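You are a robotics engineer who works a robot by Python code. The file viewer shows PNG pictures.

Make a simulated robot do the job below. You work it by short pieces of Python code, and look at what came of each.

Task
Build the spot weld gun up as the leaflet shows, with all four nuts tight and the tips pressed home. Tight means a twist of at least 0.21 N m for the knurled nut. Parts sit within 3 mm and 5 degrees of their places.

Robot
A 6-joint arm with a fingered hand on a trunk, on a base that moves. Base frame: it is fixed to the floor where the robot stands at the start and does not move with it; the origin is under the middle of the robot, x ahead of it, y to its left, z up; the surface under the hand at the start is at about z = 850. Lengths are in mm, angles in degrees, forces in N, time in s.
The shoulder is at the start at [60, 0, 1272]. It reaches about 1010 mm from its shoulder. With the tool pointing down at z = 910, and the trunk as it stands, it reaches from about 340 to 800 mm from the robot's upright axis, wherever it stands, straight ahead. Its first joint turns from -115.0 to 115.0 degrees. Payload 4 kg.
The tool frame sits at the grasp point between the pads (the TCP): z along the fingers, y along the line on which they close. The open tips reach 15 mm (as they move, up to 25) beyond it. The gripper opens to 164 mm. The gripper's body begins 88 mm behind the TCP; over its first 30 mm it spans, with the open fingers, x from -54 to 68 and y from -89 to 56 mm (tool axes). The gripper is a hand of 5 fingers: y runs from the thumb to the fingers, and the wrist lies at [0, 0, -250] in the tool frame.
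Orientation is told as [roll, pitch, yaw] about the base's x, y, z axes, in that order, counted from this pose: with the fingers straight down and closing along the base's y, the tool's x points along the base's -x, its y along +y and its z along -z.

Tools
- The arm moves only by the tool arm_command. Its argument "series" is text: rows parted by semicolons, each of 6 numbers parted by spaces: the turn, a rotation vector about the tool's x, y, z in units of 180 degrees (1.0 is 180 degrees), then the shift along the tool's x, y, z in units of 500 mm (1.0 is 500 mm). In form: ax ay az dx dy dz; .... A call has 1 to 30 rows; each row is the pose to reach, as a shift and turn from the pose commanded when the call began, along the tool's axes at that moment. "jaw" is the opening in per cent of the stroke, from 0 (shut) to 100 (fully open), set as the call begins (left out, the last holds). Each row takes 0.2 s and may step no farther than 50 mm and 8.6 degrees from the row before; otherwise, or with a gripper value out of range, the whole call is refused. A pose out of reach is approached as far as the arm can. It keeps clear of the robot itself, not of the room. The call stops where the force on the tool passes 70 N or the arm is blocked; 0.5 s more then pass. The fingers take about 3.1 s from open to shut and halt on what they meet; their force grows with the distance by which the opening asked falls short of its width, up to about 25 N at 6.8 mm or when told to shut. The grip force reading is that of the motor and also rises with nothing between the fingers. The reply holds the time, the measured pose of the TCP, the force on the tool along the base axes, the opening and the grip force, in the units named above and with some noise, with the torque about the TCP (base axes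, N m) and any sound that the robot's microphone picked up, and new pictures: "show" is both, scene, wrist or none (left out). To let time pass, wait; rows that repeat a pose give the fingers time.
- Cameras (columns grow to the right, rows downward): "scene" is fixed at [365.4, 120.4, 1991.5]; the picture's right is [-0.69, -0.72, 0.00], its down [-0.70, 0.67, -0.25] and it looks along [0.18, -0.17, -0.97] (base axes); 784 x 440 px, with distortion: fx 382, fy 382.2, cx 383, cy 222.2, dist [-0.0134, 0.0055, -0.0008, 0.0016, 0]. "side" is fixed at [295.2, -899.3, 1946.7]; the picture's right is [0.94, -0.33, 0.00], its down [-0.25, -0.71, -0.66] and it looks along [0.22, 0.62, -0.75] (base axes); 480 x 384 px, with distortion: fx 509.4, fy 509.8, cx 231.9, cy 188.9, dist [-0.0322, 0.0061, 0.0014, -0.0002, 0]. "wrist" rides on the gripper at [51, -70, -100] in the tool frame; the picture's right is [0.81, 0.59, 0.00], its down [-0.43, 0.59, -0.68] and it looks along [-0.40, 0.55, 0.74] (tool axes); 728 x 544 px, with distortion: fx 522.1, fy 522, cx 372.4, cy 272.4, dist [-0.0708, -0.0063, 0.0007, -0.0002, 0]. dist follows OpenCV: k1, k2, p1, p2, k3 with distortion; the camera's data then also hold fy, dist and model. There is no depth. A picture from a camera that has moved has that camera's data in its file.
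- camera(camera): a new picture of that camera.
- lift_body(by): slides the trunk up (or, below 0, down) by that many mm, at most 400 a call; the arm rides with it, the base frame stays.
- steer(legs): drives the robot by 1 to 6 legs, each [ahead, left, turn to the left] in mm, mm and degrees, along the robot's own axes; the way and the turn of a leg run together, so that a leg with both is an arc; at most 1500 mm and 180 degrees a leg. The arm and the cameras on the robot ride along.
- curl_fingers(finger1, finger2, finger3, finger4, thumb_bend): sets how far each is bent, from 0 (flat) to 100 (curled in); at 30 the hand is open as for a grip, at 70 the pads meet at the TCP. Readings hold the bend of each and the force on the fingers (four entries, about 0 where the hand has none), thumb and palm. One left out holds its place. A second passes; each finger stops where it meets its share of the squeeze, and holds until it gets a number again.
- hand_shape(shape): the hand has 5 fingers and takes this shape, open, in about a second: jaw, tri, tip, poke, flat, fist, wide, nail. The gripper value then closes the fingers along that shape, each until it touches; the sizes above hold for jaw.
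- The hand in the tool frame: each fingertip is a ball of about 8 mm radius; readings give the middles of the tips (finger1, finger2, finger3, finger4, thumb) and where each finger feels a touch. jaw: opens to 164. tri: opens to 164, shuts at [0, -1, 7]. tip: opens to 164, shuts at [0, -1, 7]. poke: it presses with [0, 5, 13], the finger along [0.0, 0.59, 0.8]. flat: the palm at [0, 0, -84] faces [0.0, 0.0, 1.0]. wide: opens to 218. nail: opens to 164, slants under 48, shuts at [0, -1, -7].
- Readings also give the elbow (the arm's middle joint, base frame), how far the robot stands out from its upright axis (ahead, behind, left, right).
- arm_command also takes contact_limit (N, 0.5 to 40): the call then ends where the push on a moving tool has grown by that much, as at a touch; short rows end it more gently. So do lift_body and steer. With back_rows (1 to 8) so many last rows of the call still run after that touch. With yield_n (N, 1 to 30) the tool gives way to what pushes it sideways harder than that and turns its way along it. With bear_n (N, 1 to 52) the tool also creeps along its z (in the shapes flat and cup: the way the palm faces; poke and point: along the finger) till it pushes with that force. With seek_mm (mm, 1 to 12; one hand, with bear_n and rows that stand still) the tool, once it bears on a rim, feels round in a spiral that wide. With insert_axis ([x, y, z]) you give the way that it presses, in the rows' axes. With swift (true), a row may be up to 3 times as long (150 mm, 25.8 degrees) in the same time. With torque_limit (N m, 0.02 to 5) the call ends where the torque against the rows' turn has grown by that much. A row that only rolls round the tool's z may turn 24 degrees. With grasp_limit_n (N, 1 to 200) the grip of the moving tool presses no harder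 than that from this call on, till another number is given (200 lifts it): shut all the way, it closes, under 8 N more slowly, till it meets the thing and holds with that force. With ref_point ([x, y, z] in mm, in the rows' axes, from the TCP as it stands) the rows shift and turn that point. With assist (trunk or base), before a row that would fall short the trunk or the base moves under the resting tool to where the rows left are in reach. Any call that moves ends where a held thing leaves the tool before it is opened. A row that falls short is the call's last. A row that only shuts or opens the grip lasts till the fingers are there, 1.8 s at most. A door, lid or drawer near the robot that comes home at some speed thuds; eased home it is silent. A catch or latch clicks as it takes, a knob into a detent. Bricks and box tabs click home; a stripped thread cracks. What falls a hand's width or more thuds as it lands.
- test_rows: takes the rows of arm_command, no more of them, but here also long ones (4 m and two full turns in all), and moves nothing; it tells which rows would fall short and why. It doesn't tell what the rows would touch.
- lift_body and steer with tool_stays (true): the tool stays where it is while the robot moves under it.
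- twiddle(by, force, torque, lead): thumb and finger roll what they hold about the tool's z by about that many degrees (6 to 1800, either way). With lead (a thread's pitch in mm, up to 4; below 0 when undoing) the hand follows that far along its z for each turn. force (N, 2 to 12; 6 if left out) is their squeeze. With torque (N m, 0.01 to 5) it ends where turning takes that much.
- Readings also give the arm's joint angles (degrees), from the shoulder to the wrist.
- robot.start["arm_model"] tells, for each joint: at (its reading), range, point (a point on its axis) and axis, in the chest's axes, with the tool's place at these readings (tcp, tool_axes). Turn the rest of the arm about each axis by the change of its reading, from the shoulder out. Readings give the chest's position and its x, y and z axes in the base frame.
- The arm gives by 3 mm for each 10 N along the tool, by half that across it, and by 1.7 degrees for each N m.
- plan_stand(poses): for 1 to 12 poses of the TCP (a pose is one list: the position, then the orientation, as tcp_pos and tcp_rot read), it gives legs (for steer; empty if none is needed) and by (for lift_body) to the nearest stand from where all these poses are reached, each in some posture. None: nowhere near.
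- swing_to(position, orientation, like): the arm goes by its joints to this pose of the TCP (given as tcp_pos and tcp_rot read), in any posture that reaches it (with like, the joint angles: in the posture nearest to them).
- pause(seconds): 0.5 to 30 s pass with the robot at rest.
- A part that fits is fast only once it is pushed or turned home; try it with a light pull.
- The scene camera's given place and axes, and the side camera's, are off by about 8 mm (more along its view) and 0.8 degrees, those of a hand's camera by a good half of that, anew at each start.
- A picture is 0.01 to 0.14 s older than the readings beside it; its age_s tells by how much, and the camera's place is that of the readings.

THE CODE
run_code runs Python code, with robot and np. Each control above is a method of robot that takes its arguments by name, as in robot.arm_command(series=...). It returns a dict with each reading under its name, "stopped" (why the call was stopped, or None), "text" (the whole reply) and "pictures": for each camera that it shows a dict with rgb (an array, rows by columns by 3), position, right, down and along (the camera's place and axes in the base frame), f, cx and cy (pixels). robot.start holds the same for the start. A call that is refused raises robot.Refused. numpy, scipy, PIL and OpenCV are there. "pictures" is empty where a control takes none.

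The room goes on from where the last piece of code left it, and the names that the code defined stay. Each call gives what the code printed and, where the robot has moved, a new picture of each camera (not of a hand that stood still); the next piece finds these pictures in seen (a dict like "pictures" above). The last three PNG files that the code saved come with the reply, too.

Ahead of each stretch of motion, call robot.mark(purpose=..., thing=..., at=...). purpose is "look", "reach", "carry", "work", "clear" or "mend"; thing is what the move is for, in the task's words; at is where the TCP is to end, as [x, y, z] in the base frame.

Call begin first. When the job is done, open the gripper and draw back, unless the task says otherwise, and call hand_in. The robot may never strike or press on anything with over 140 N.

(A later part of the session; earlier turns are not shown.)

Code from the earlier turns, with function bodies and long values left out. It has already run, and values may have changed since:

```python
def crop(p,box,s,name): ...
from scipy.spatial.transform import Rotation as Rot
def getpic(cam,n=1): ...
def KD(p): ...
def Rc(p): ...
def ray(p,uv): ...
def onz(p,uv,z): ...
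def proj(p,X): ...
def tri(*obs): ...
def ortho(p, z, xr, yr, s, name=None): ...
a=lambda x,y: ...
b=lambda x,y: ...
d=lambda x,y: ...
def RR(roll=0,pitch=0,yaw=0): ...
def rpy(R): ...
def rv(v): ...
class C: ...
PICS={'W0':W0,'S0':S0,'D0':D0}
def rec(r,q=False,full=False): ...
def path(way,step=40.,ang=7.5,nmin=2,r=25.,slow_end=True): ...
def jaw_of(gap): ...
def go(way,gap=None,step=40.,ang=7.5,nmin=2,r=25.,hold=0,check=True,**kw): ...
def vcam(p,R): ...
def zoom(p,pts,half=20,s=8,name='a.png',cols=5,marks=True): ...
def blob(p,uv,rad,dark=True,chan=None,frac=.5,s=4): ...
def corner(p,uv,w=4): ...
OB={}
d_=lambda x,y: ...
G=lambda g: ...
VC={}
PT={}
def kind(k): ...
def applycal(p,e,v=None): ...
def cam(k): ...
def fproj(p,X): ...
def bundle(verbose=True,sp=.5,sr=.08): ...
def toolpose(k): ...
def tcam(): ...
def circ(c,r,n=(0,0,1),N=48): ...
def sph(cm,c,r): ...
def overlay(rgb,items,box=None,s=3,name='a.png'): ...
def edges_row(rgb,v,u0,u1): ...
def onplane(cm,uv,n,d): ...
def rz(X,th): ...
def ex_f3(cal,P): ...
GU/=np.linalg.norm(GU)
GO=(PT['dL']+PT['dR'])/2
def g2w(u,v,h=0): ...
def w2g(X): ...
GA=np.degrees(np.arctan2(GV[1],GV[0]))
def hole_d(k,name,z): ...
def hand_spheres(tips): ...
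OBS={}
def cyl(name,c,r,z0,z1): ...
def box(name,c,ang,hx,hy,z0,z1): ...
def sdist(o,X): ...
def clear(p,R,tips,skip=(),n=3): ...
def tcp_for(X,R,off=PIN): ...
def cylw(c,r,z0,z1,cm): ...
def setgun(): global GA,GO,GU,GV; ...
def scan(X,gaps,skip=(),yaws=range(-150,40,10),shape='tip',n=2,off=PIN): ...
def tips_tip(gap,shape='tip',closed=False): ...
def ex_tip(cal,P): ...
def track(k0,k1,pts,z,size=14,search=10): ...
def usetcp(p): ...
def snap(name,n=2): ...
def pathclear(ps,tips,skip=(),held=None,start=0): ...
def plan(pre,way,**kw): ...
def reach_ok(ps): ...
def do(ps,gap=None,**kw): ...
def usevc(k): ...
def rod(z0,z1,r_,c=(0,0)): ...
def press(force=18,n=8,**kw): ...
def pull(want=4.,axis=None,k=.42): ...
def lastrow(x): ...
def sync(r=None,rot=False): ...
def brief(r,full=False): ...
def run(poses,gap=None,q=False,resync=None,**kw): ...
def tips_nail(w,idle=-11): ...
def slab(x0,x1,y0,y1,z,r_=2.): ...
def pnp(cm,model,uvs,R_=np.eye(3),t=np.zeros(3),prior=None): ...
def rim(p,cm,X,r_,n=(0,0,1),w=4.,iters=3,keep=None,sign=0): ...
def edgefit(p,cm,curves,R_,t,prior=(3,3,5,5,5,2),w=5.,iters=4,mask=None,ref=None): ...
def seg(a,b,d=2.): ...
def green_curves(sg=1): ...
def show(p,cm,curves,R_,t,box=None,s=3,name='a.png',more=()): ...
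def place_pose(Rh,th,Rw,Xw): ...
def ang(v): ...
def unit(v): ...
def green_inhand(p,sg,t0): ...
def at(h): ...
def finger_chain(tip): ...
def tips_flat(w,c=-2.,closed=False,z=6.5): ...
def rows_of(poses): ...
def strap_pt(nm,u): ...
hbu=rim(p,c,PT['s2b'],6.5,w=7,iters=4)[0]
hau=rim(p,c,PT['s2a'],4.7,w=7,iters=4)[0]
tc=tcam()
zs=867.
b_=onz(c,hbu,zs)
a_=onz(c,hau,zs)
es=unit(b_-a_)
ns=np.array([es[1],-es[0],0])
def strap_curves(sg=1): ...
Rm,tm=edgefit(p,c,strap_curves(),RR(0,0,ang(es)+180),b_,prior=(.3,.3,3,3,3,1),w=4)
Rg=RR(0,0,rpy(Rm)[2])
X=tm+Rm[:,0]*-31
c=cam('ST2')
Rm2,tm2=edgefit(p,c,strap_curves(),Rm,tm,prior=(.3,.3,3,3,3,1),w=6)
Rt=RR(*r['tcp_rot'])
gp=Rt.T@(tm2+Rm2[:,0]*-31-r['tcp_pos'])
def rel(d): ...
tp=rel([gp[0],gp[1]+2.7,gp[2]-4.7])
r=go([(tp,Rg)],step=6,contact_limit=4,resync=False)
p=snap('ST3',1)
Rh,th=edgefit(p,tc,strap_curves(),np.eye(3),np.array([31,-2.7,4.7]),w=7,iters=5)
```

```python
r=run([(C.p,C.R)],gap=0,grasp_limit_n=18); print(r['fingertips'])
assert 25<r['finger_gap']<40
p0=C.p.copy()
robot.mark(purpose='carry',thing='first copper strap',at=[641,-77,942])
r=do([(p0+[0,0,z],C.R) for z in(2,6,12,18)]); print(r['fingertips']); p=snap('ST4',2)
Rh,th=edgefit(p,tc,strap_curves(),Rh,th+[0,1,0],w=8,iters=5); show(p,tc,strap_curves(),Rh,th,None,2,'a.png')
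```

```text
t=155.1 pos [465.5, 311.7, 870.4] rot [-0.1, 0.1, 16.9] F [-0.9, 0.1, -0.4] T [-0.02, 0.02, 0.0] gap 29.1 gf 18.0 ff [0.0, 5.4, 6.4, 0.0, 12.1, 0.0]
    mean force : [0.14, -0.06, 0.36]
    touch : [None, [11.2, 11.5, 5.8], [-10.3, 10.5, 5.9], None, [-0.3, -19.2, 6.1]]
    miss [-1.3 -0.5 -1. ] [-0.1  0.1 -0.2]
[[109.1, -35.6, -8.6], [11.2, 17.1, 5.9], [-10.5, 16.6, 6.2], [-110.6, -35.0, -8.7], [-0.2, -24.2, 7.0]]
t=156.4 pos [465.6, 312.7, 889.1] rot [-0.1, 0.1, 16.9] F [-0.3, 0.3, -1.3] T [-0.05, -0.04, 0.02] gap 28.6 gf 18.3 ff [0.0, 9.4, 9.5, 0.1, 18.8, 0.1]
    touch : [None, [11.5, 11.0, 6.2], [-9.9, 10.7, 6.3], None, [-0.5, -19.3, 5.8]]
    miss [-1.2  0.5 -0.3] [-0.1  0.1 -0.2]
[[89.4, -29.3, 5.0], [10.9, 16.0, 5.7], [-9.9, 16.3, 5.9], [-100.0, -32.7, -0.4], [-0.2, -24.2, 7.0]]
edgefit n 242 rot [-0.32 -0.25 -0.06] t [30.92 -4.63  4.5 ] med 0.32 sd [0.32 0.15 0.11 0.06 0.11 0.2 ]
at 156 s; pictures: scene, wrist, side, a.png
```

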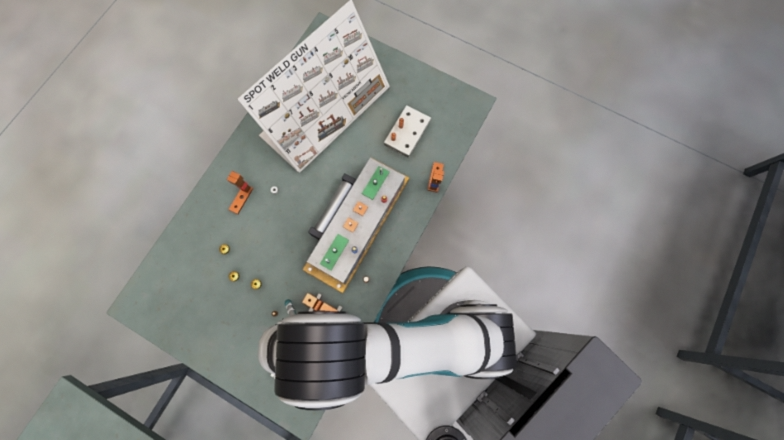

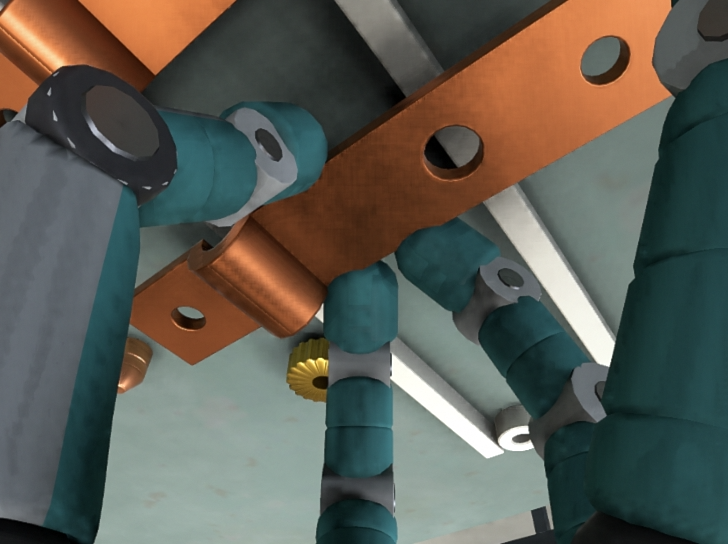

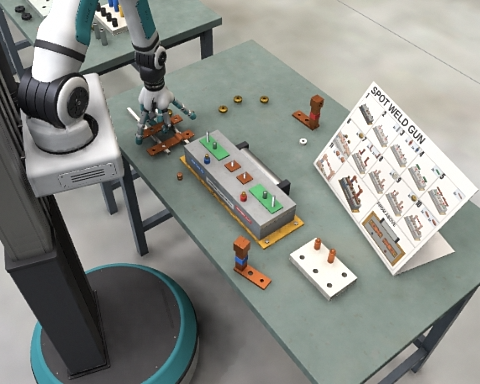

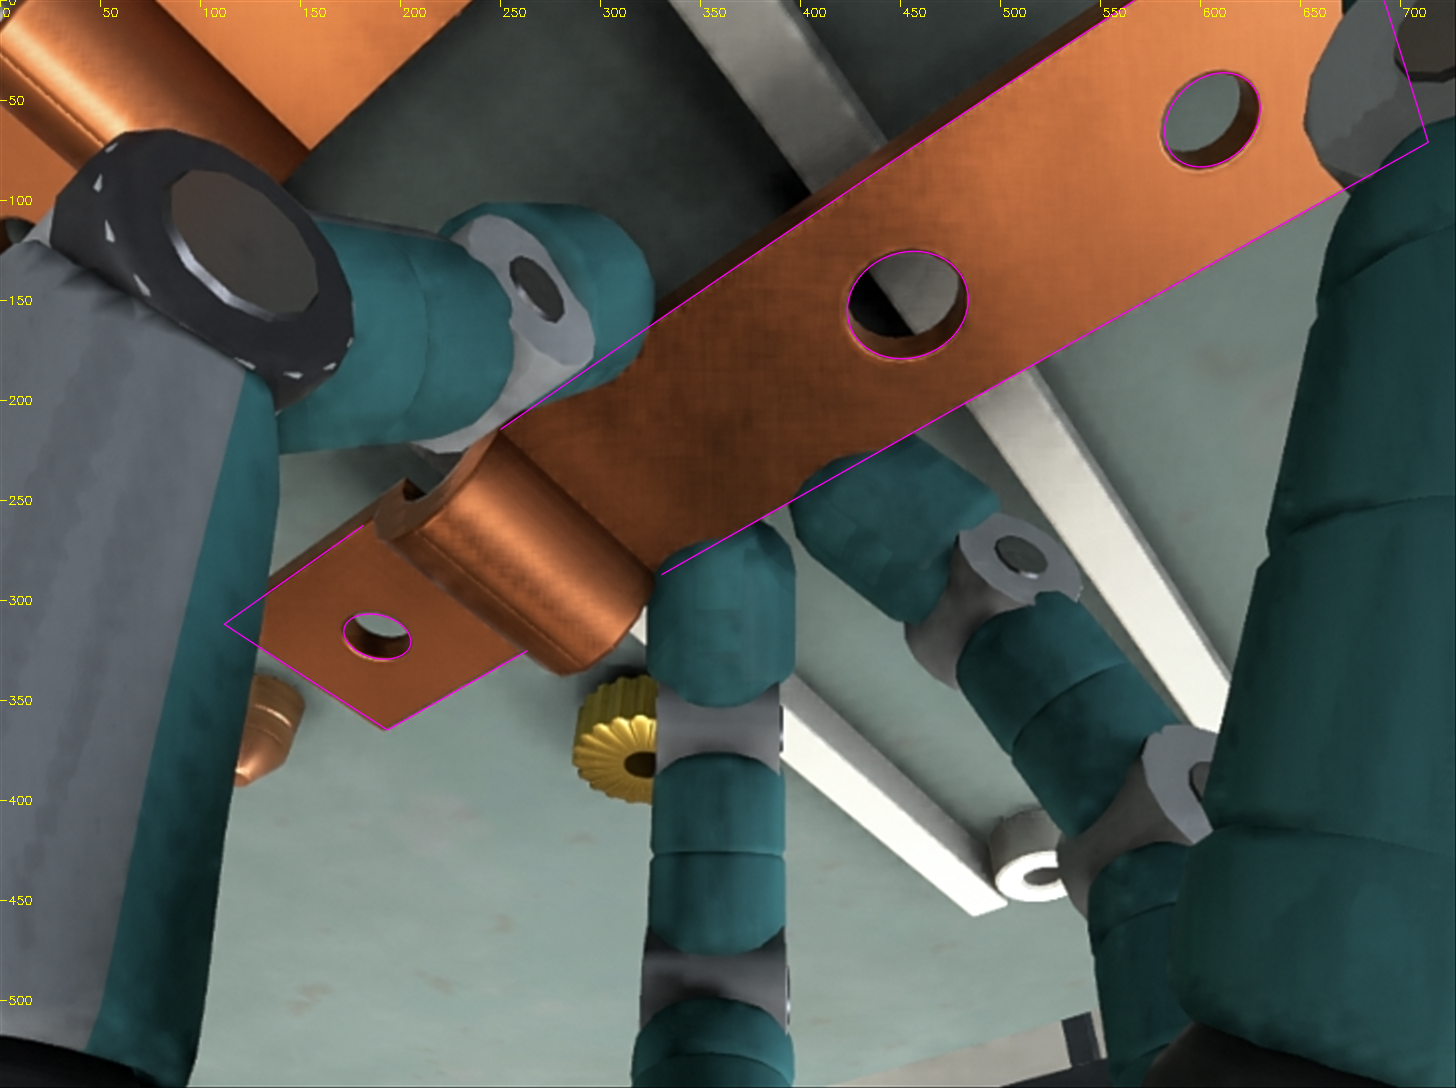

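```python
RwR=RR(0,0,GA-270)
def at(h): return place_pose(Rh,th,RwR,g2w(-115,0,h))
tp,Rp=at(62); p0=C.p.copy()
def spin(way_p,yaw0,yaw1,Rend,N,ease=(.12,.92)):
    """positions along a rounded polyline, yaw swept in between"""
    dense=path([(w,C.R) for w in way_p],step=2.2,r=60,nmin=4) if False else None
    sv=C.R.copy(); pts=[C.p]+[np.array(w,float) for w in way_p]
    from scipy.interpolate import BSpline
    k=min(3,len(pts)-1); kn=np.r_[[0]*k,np.linspace(0,1,len(pts)-k+1),[1]*k]; sp=BSpline(kn,np.array(pts),k)
    tt=np.linspace(0,1,400); d=np.r_[0,np.cumsum(np.linalg.norm(np.diff(sp(tt),axis=0),axis=1))]; d/=d[-1]
    s=np.linspace(0,1,N+1)[1:]; s=.5*s+.5*(3*s*s-2*s**3); s=np.minimum(s,1)
    out=[]; tilt0=RR(0,0,yaw0).T@C.R; tilt1=RR(0,0,yaw1).T@Rend
    for x in s:
        q=np.clip((x-ease[0])/(ease[1]-ease[0]),0,1); q=.75*q+.25*(3*q*q-2*q**3)
        T=tilt0@Rot.from_rotvec(Rot.from_matrix(tilt0.T@tilt1).as_rotvec()*q).as_matrix()
        out.append((sp(np.interp(x,d,tt)),RR(0,0,yaw0+(yaw1-yaw0)*q)@T))
    return out
def steps(ps):
    a_=[(C.p,C.R)]+ps; return max(np.linalg.norm(x[0]-y[0]) for x,y in zip(a_,a_[1:])).round(1),max(np.degrees(Rot.from_matrix(x[1].T@y[1]).magnitude()) for x,y in zip(a_,a_[1:])).round(1)
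OBS.pop('s2'); OBS.pop('s2h')
ps=spin([p0+[0,0,110],p0+[60,-70,135],tp+[-10,60,30],tp+[0,0,30],tp],17,GA-270,Rp,30,(.06,.97))
HS=np.r_[slab(-72,84,-20,11,7,2.5)]
print(steps(ps),pathclear(ps,tips_flat(30,closed=True),held=HS,start=1))
reach_ok(ps)
r=run(ps,swift=True); print(r['joint angles']); p=snap('ST5',2); c=cam('ST5')
Rh,th=edgefit(p,tc,strap_curves(),Rh,th,w=7,iters=5); print(np.degrees(Rot.from_matrix(Rh).as_rotvec()))
def gunmarks(c,s):
    return [(c,circ(g2w(s*150,0,4),4),(255,255,0)),(c,circ(g2w(s*150,0,43.5),3),(255,255,0)),(c,circ(g2w(s*115,0,4),6),(255,255,0)),(c,circ(g2w(s*28,0,22),3),(255,255,0)),(c,np.array([g2w(s*a_,b_,4) for a_,b_ in((68,-19),(68,19),(168,19),(168,-19),(68,-19))]),(0,255,255))]
show(p,tc,strap_curves(),Rh,th,None,2,'a.png',gunmarks(c,-1))
```

```text
(np.float64(22.0), np.float64(13.9)) [(13.1, 'studR', 'held', 29), (27.5, 'rail2', 'f2.2', 1), (28.4, 'fitR2', 'f2.2', 29), (28.5, 's1', 'f1.2', 1)]
t=162.5 pos [632.7, -53.8, 1015.0] rot [0.2, 0.3, 116.3] F [-0.2, 0.1, -1.1] T [0.0, 0.0, 0.03] gap 8.7 gf 0.1 ff [0.0, 0.1, 0.1, 0.0, 0.0, 0.1]
   STOPPED: stopped in row 29: the held thing left the tool; the commanded pose is now the measured one
    miss [-5.9 22.4 25.3] [0.2 0.2 9.4]
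[11.9, 23.2, 0.0, 123.3, -0.6, 33.4, 142.3]
edgefit n 67 rot [-0.23  1.44 -0.19] t [29.85 -3.8   3.58] med 1.05 sd [0.96 0.25 0.19 0.09 0.2  0.31]
[-0.15  0.84 -0.51]
at 163 s; pictures: scene, wrist, side, a.png
```

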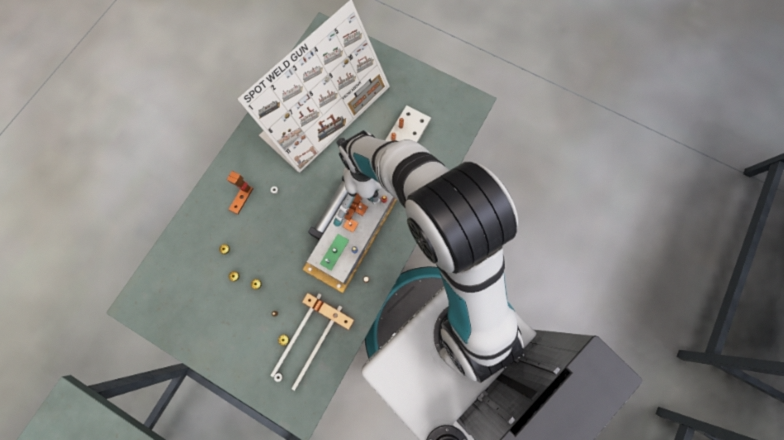

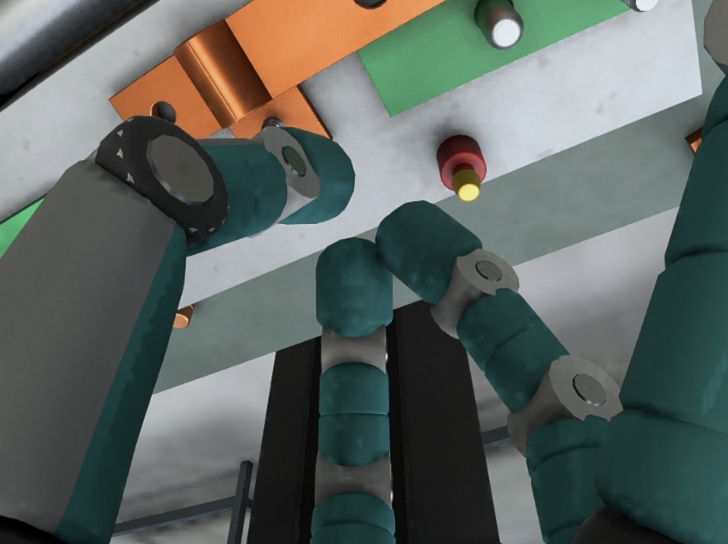

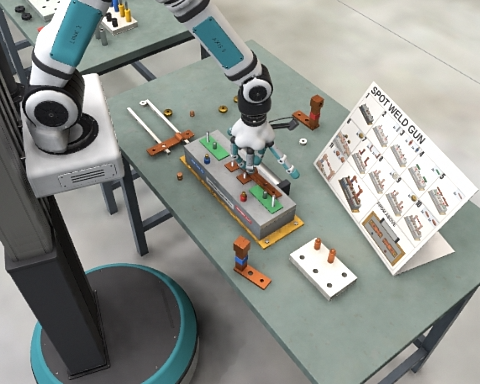

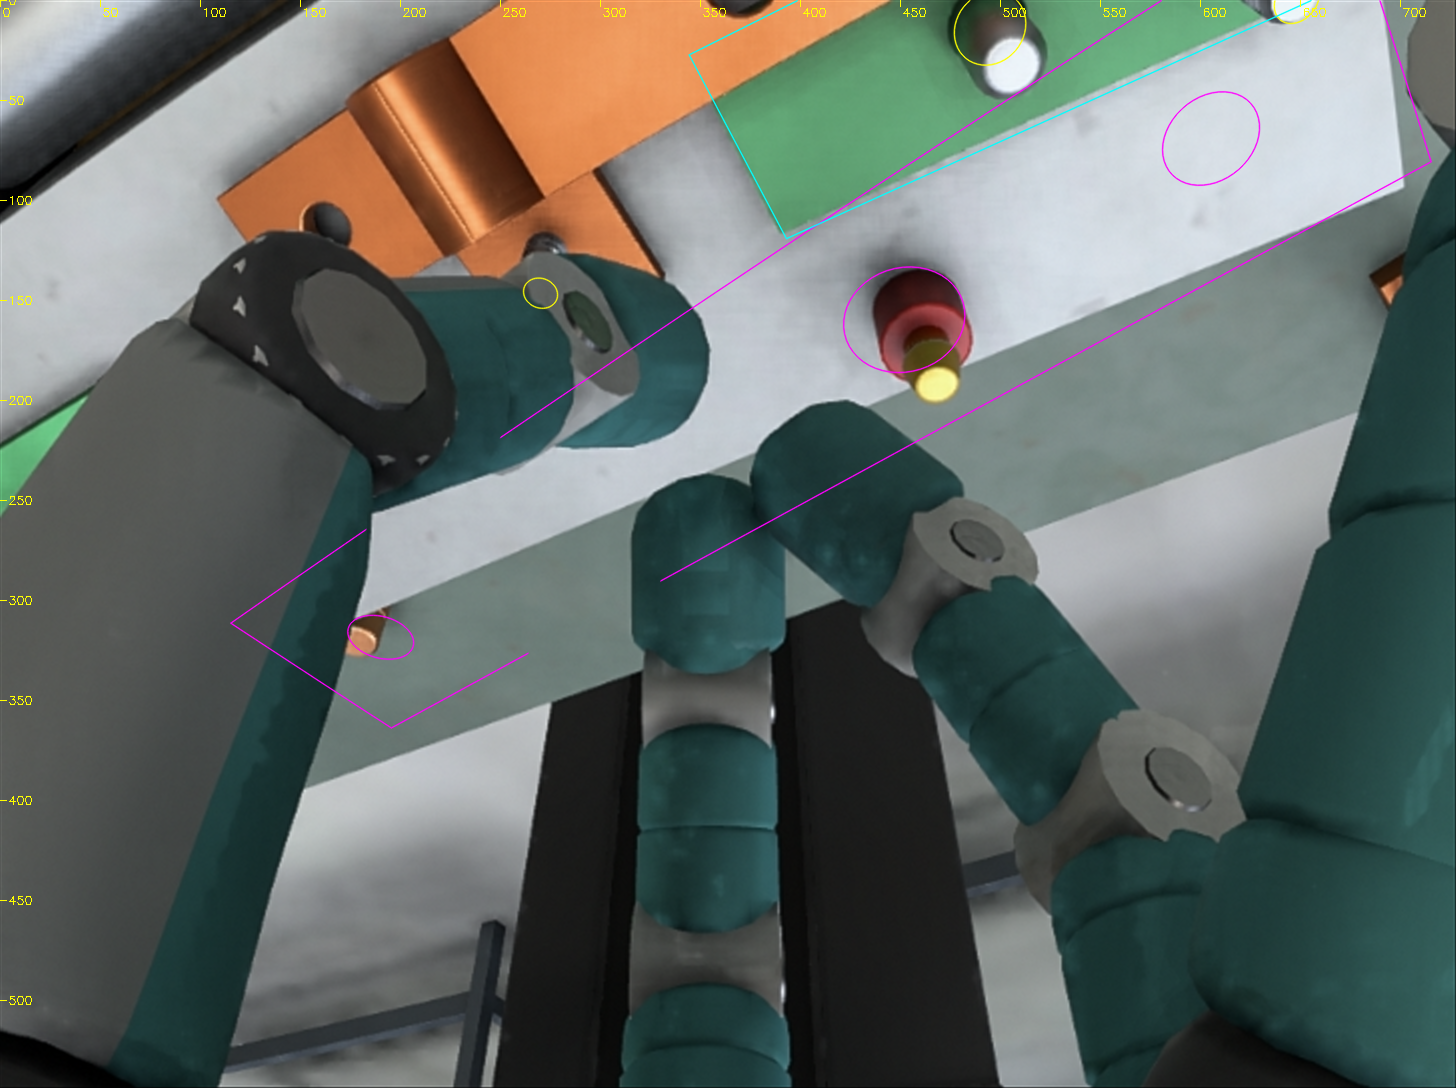

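```python
sync(rot=True); print(r['text'][-400:])
p=PICS['ST5']; c=cam('ST5')
for z in(932.5,):
    for nm,uv in(('a',(163,113)),('cornerA-',(109,99)),('humpfoot+',(271,99)),('humpfoot-',(224,19.5)),('b',(371,-12))): print(nm,w2g(onz(c,uv,z)).round(1))
a_=onz(c,(163,113.5),932.5); f1=onz(c,(271,99),932.5); f2=onz(c,(224,19.5),932.5); es=unit((f1+f2)/2-a_)
Rm,tm=edgefit(p,c,strap_curves(),RR(0,0,ang(es)+180),a_+es*87,prior=(4,2,4,5,5,2),w=8,iters=6); print(rpy(Rm),w2g(tm),w2g(tm-87*Rm[:,0]))
show(p,c,strap_curves(),Rm,tm,(0,0,560,220),2.6,'a.png')
D=getpic('side',6); PICS['D3']=D; cD3=cam('D3'); show(D,cD3,strap_curves(),Rm,tm,(205,140,305,225),12,'b.png')
S=getpic('scene',6); PICS['S3']=S; crop(S,(310,150,420,260),9,'c.png')
```

```text
0]
joints allow a turn about the tool's z of: [30.0, -310.0]
trunk travel left (down, up): [-800.0, 190.0]
robot x, y, heading: [151.2, 38.1, 0.2]
stands out: [597.0, 331.0, 309.0, 311.0]
chest position: [151.9, 36.0, 1272.2]
chest axes: [[1.0, -0.0001, -0.0009], [0.0001, 1.0, -0.001], [0.0009, 0.001, 1.0]]
stopped in row 29: the held thing left the tool; the commanded pose is now the measured one
a [ 4.6 24.9  9. ]
cornerA- [18.3 38.7  9. ]
humpfoot+ [-33.5  10.6   9. ]
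humpfoot- [-35.3  40.8   9. ]
b [-82.2  27.    9. ]
edgefit n 113 rot [-1.78 12.85  0.38] t [667.43 -64.52 927.22] med 0.27 sd [1.47 3.51 0.25 0.65 0.17 2.2 ]
[ 12.75  -2.43 108.7 ] [-81.34  26.52   3.74] [ 5.55 24.25  7.43]
at 163 s; pictures: a.png, b.png, c.png
```

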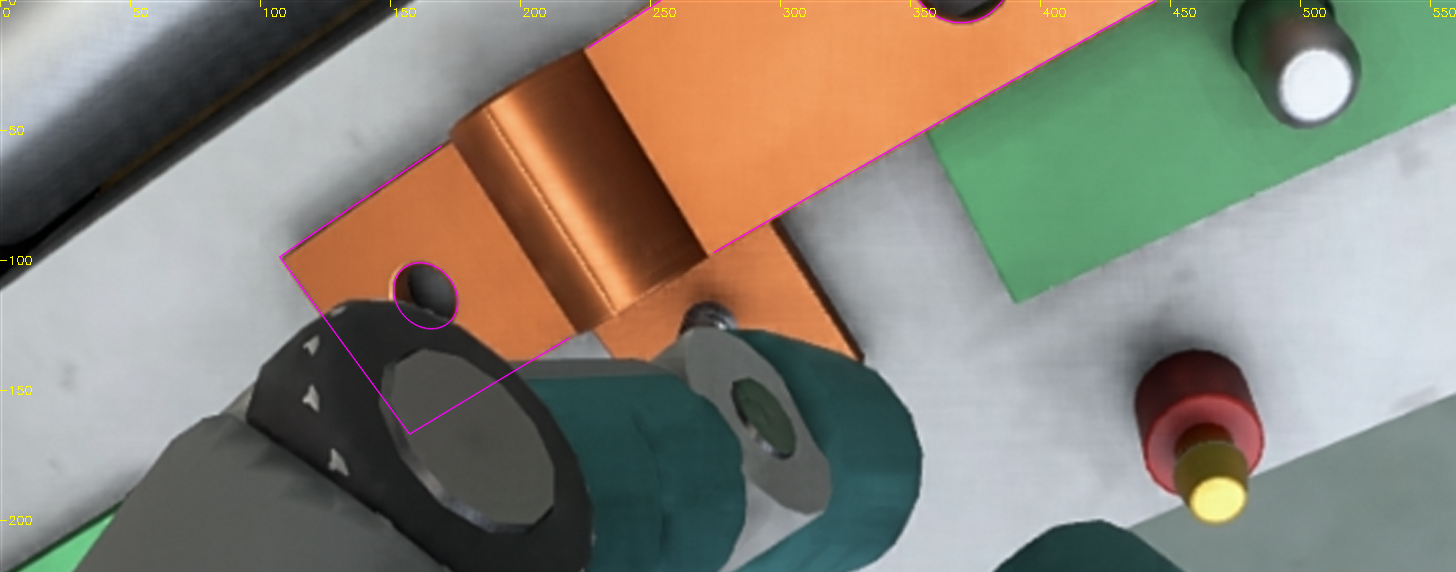

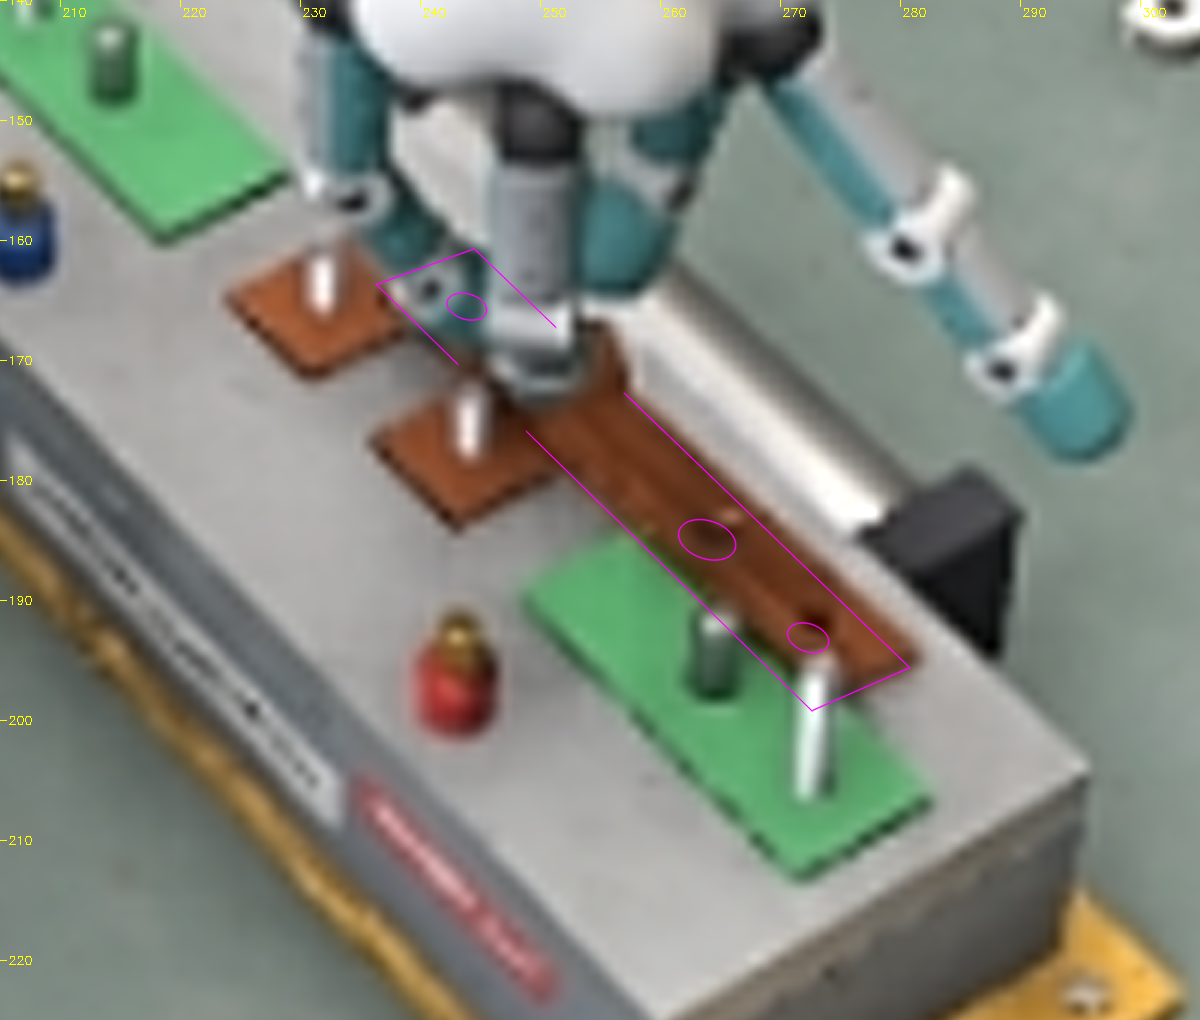

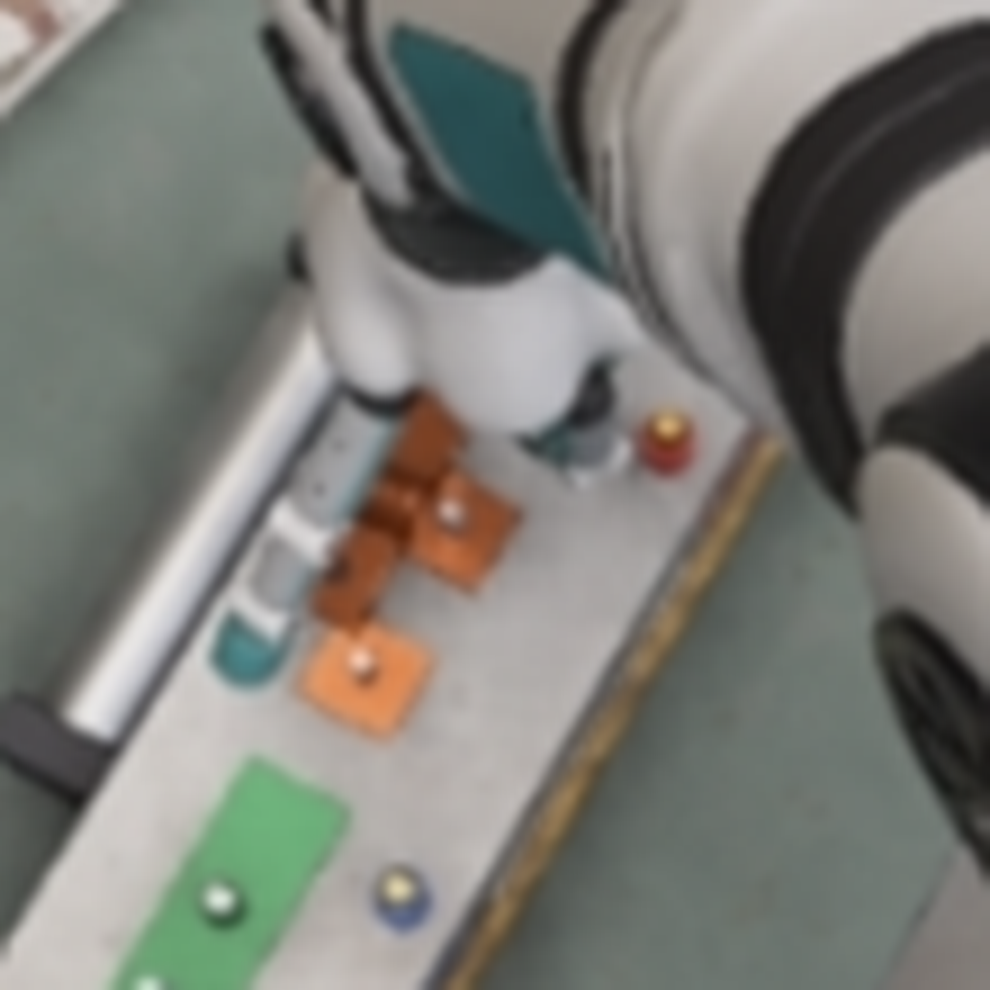

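```python
robot.mark(purpose='mend',thing='first copper strap: pick it up again',at=[660,-46,928])
r=rec(robot.hand_shape(shape='nail')); p=snap('ST6',2)
yw=108.7-360
Rg=Rot.from_rotvec(GU*np.radians(7)).as_matrix()@RR(0,0,yw); print(w2g(GO+Rg@[0,-18,0]),w2g(GO+Rg@[0,18,0]))
```

```text
t=163.5 pos [632.6, -55.1, 1015.1] rot [0.2, 0.3, 116.3] F [0.0, -0.1, -0.1] T [0.01, -0.01, -0.03] gap 154.5 gf 0.0 ff [0.0, 0.0, 0.0, 0.0, 0.1, 0.0]
[ 0.47 17.86 -2.19] [ -0.47 -17.86   2.19]
at 164 s; pictures: scene, wrist, side
```

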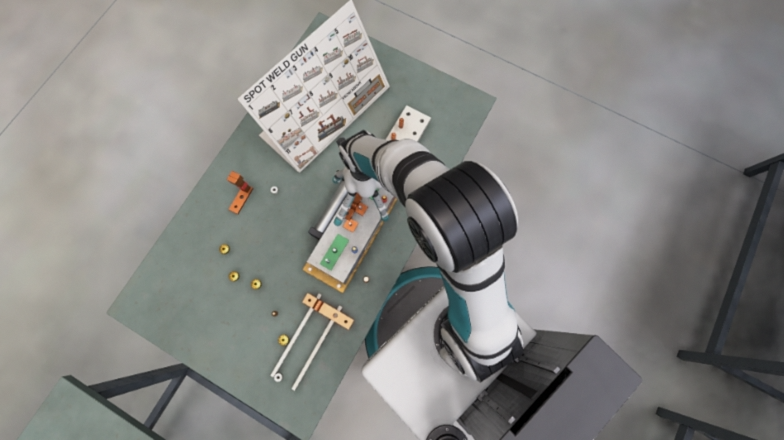

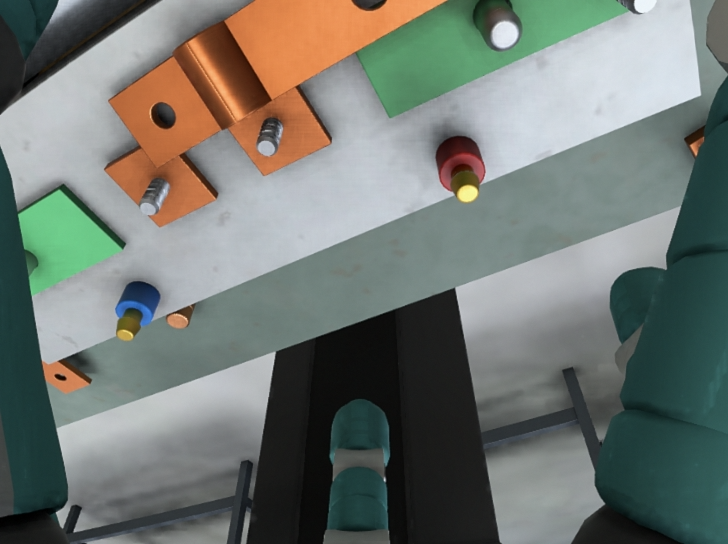

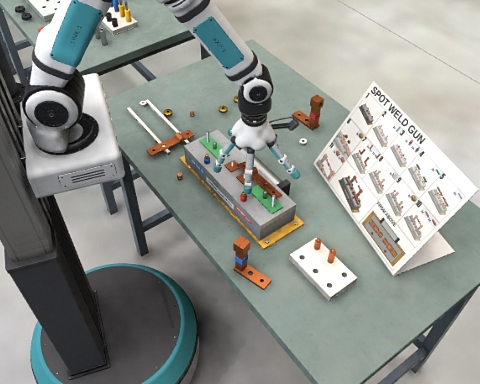

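```python
gpw=g2w(-61,26,3)
tp=tcp_for(gpw,Rg,[0,-3,0])+Rg@[0,0,-42]
ps=plan([],[(tp,Rg)],step=7,ang=2); print(len(ps),pathclear(ps,tips_nail(36),n=2) if False else pathclear(ps,tips_nail(36)))
r=do(ps,gap=39); print(r['fingertips']); p=snap('ST7',3); c=cam('ST7')
Rm0=Rot.from_rotvec(GU*np.radians(12)).as_matrix()@RR(0,0,yw)
Rm,tm=edgefit(p,c,strap_curves(),Rm0,g2w(-82,26.5,7.5),prior=(4,4,4,5,5,3),w=9,iters=6); print(w2g(tm),w2g(tm-87*Rm[:,0]),'tilt',np.degrees(np.arcsin(Rm[2,:2])))
show(p,c,strap_curves(),Rm,tm,None,2,'a.png')
```

```text
10 [(23.9, 'cstudR', 'f3.2', 9), (33.0, 'dowR', 'f2.2', 9), (46.9, 'fitR2', 'f2.2', 5), (66.5, 'studR', 'f1.2', 0)]
t=166.2 pos [663.2, -45.1, 968.6] rot [6.9, 0.0, 108.7] F [-0.2, -0.7, 0.3] T [0.01, 0.01, 0.01] gap 48.0 gf 0.2 ff [0.0, 0.1, 0.0, 0.1, 0.0, 0.0]
    miss [ 0.2 -0.4  0.1] [-0.1 -0.2  0. ]
[[113.4, -37.0, -11.1], [17.6, 22.4, -6.5], [-17.6, 22.7, -8.0], [-110.7, -36.1, -9.1], [-0.6, -30.4, -7.0]]
edgefit n 268 rot [-0.24  0.44  0.64] t [668.11 -65.67 931.37] med 0.27 sd [0.14 0.5  0.1  0.13 0.07 0.23]
[-82.64  26.83   7.88] [ 4.3  23.64  8.23] tilt [-0.23 12.49]
at 166 s; pictures: scene, wrist, side, a.png
```

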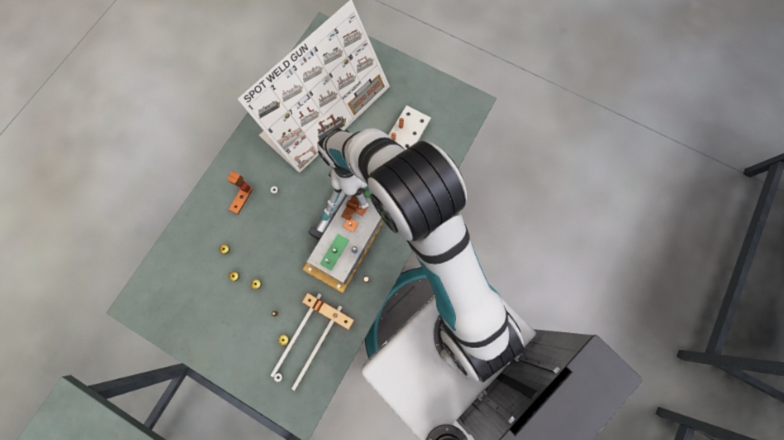

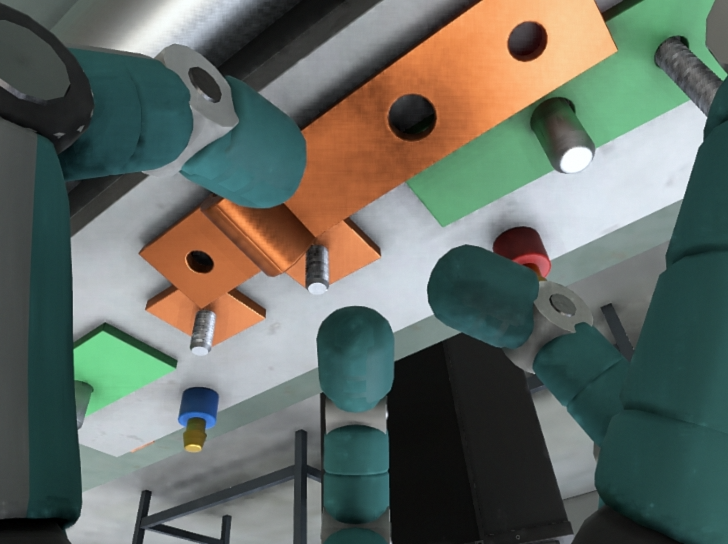

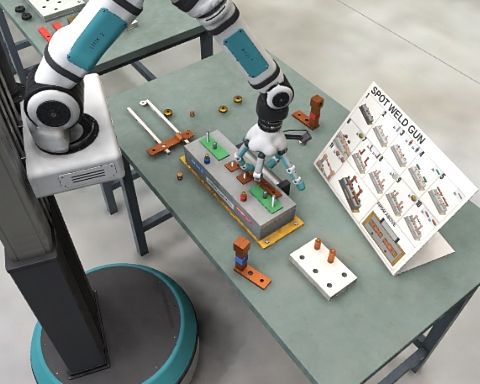

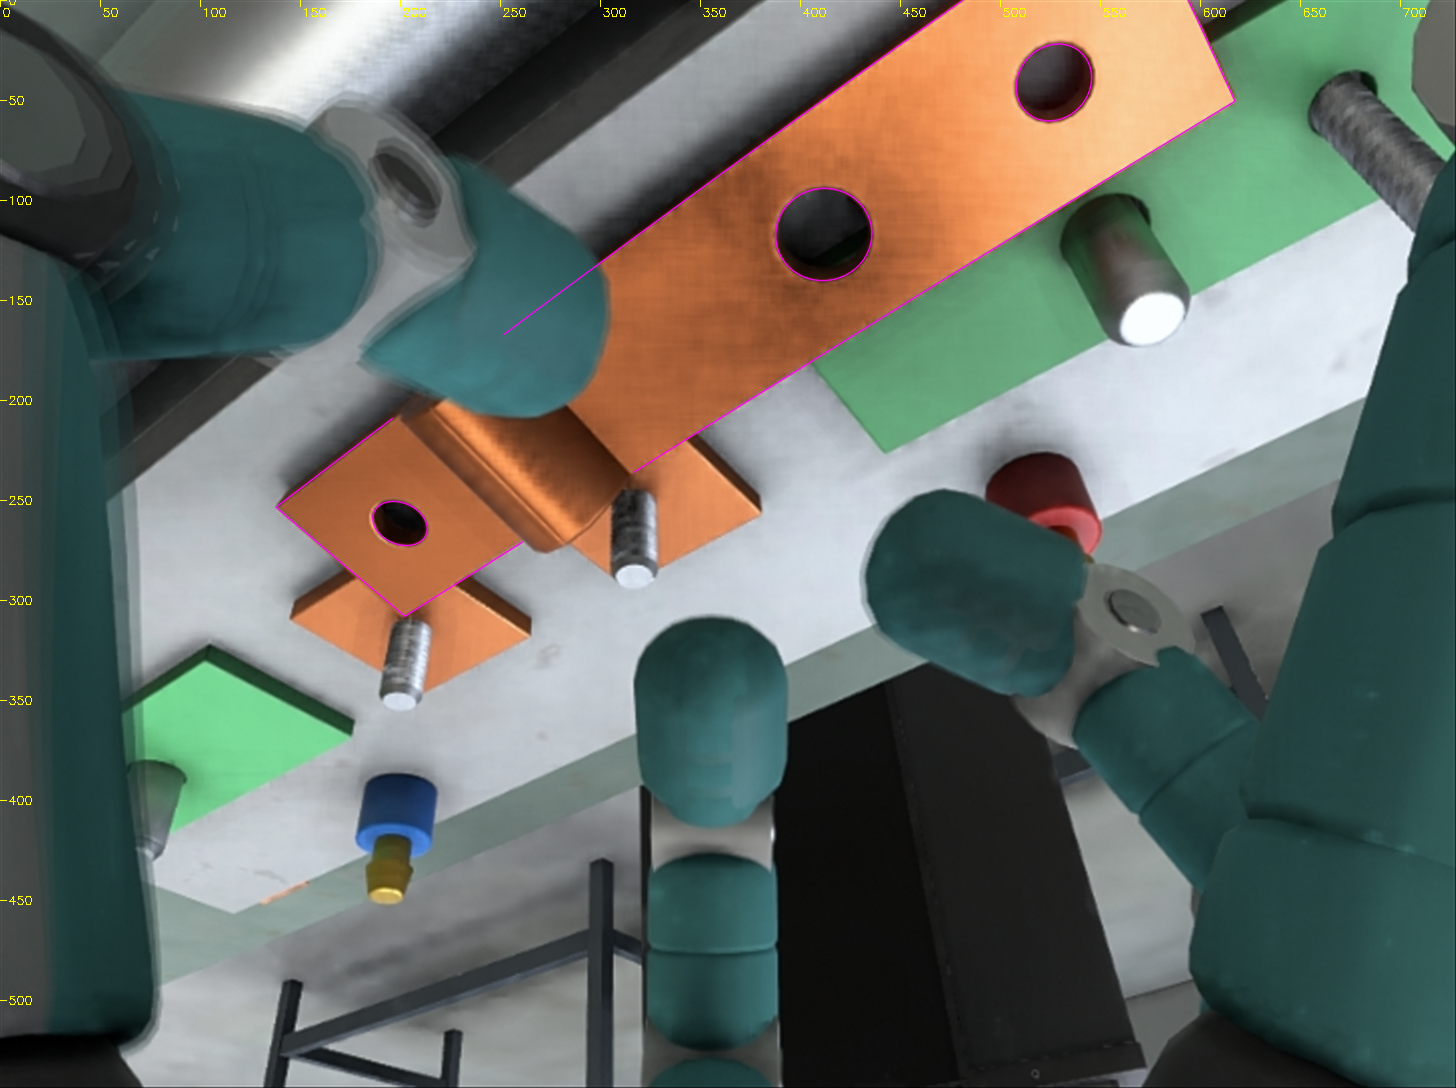

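```python
print(C.p,rpy(C.R))
print(C.last['text'])
print(Rm,tm)
print(list(PICS.keys()))
print(list(OBS.keys()) if isinstance(OBS,dict) else OBS)
```

```text
[663.08 -44.87 968.57] [  7.    -0.18 108.69]
t: 166.2
tcp_pos: [663.2, -45.1, 968.6]
tcp_rot: [6.9, 0.0, 108.7]
ft_force: [-0.2, -0.7, 0.3]
torque: [0.01, 0.01, 0.01]
finger_gap: 48.0
gripper_force: 0.2
shape: nail
bend: [0.0, 65.0, 65.0, 0.0, 50.0]
finger forces: [0.0, 0.1, 0.0, 0.1, 0.0, 0.0]
fingertips: [[113.4, -37.0, -11.1], [17.6, 22.4, -6.5], [-17.6, 22.7, -8.0], [-110.7, -36.1, -9.1], [-0.6, -30.4, -7.0]]
joint angles: [8.4, 35.1, 0.0, 112.4, -5.0, 38.7, 157.0]
elbow: [443.4, -0.2, 1538.0]
joints allow a turn about the tool's z of: [10.0, -330.0]
trunk travel left (down, up): [-800.0, 190.0]
robot x, y, heading: [151.2, 38.1, 0.2]
stands out: [637.0, 331.0, 309.0, 311.0]
chest position: [151.6, 35.9, 1271.3]
chest axes: [[1.0, 0.0, -0.0015], [0.0, 1.0, -0.0006], [0.0015, 0.0006, 1.0]]
[[ 0.33 -0.92 -0.21]
 [-0.94 -0.32 -0.07]
 [-0.    0.22 -0.98]] [668.11 -65.67 931.37]
['W0', 'S0', 'D0', 'W1', 'W1b', 'L1', 'S1', 'D1', 'T1', 'D2', 'T2', 'T3', 'P1', 'P2', 'P3', 'P4', 'P5', 'T4', 'T5', 'P6', 'P7', 'P8', 'T6', 'T7', 'P9', 'P10', 'P11', 'T8', 'T9', 'P12', 'P13', 'G1', 'G2', 'G3', 'G4', 'G5', 'G6', 'G7', 'G8', 'G9', 'G10', 'G11', 'G12', 'G13', 'G14', 'G15', 'G16', 'G17', 'G18', 'G19', 'G20', 'G21', 'G22', 'ST1', 'ST2', 'ST3', 'ST4', 'ST5', 'D3', 'S3', 'ST6', 'ST7']
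['table', 'gun', 'gunplate', 'cylinder', 'studL', 'cstudL', 'studR', 'cstudR', 'tray', 'shS', 'shL', 'armB', 'leaflet', 'dowR', 'dowL', 'padL', 'padR', 'fitL', 'fitL2', 'shS2', 'shL2', 'fitR', 'fitR2', 'greenR', 'armRfoot', 'armR', 'n1', 'n2', 'n3', 'n4', 'wash', 'wash2', 'tipF', 'tipP', 'greenL', 'rail1', 'rail2', 's1', 's1h']
at 166 s; pictures: none, as the robot has not moved
```

```python
p=getpic('wrist',2)
from PIL import Image
Image.fromarray(p['rgb']).resize((1456,1088),Image.LANCZOS).save('w.png')
s=getpic('scene',2)
Image.fromarray(s['rgb']).resize((1568,880),Image.LANCZOS).save('s.png')
```

```text
at 166 s; pictures: w.png, s.png
```

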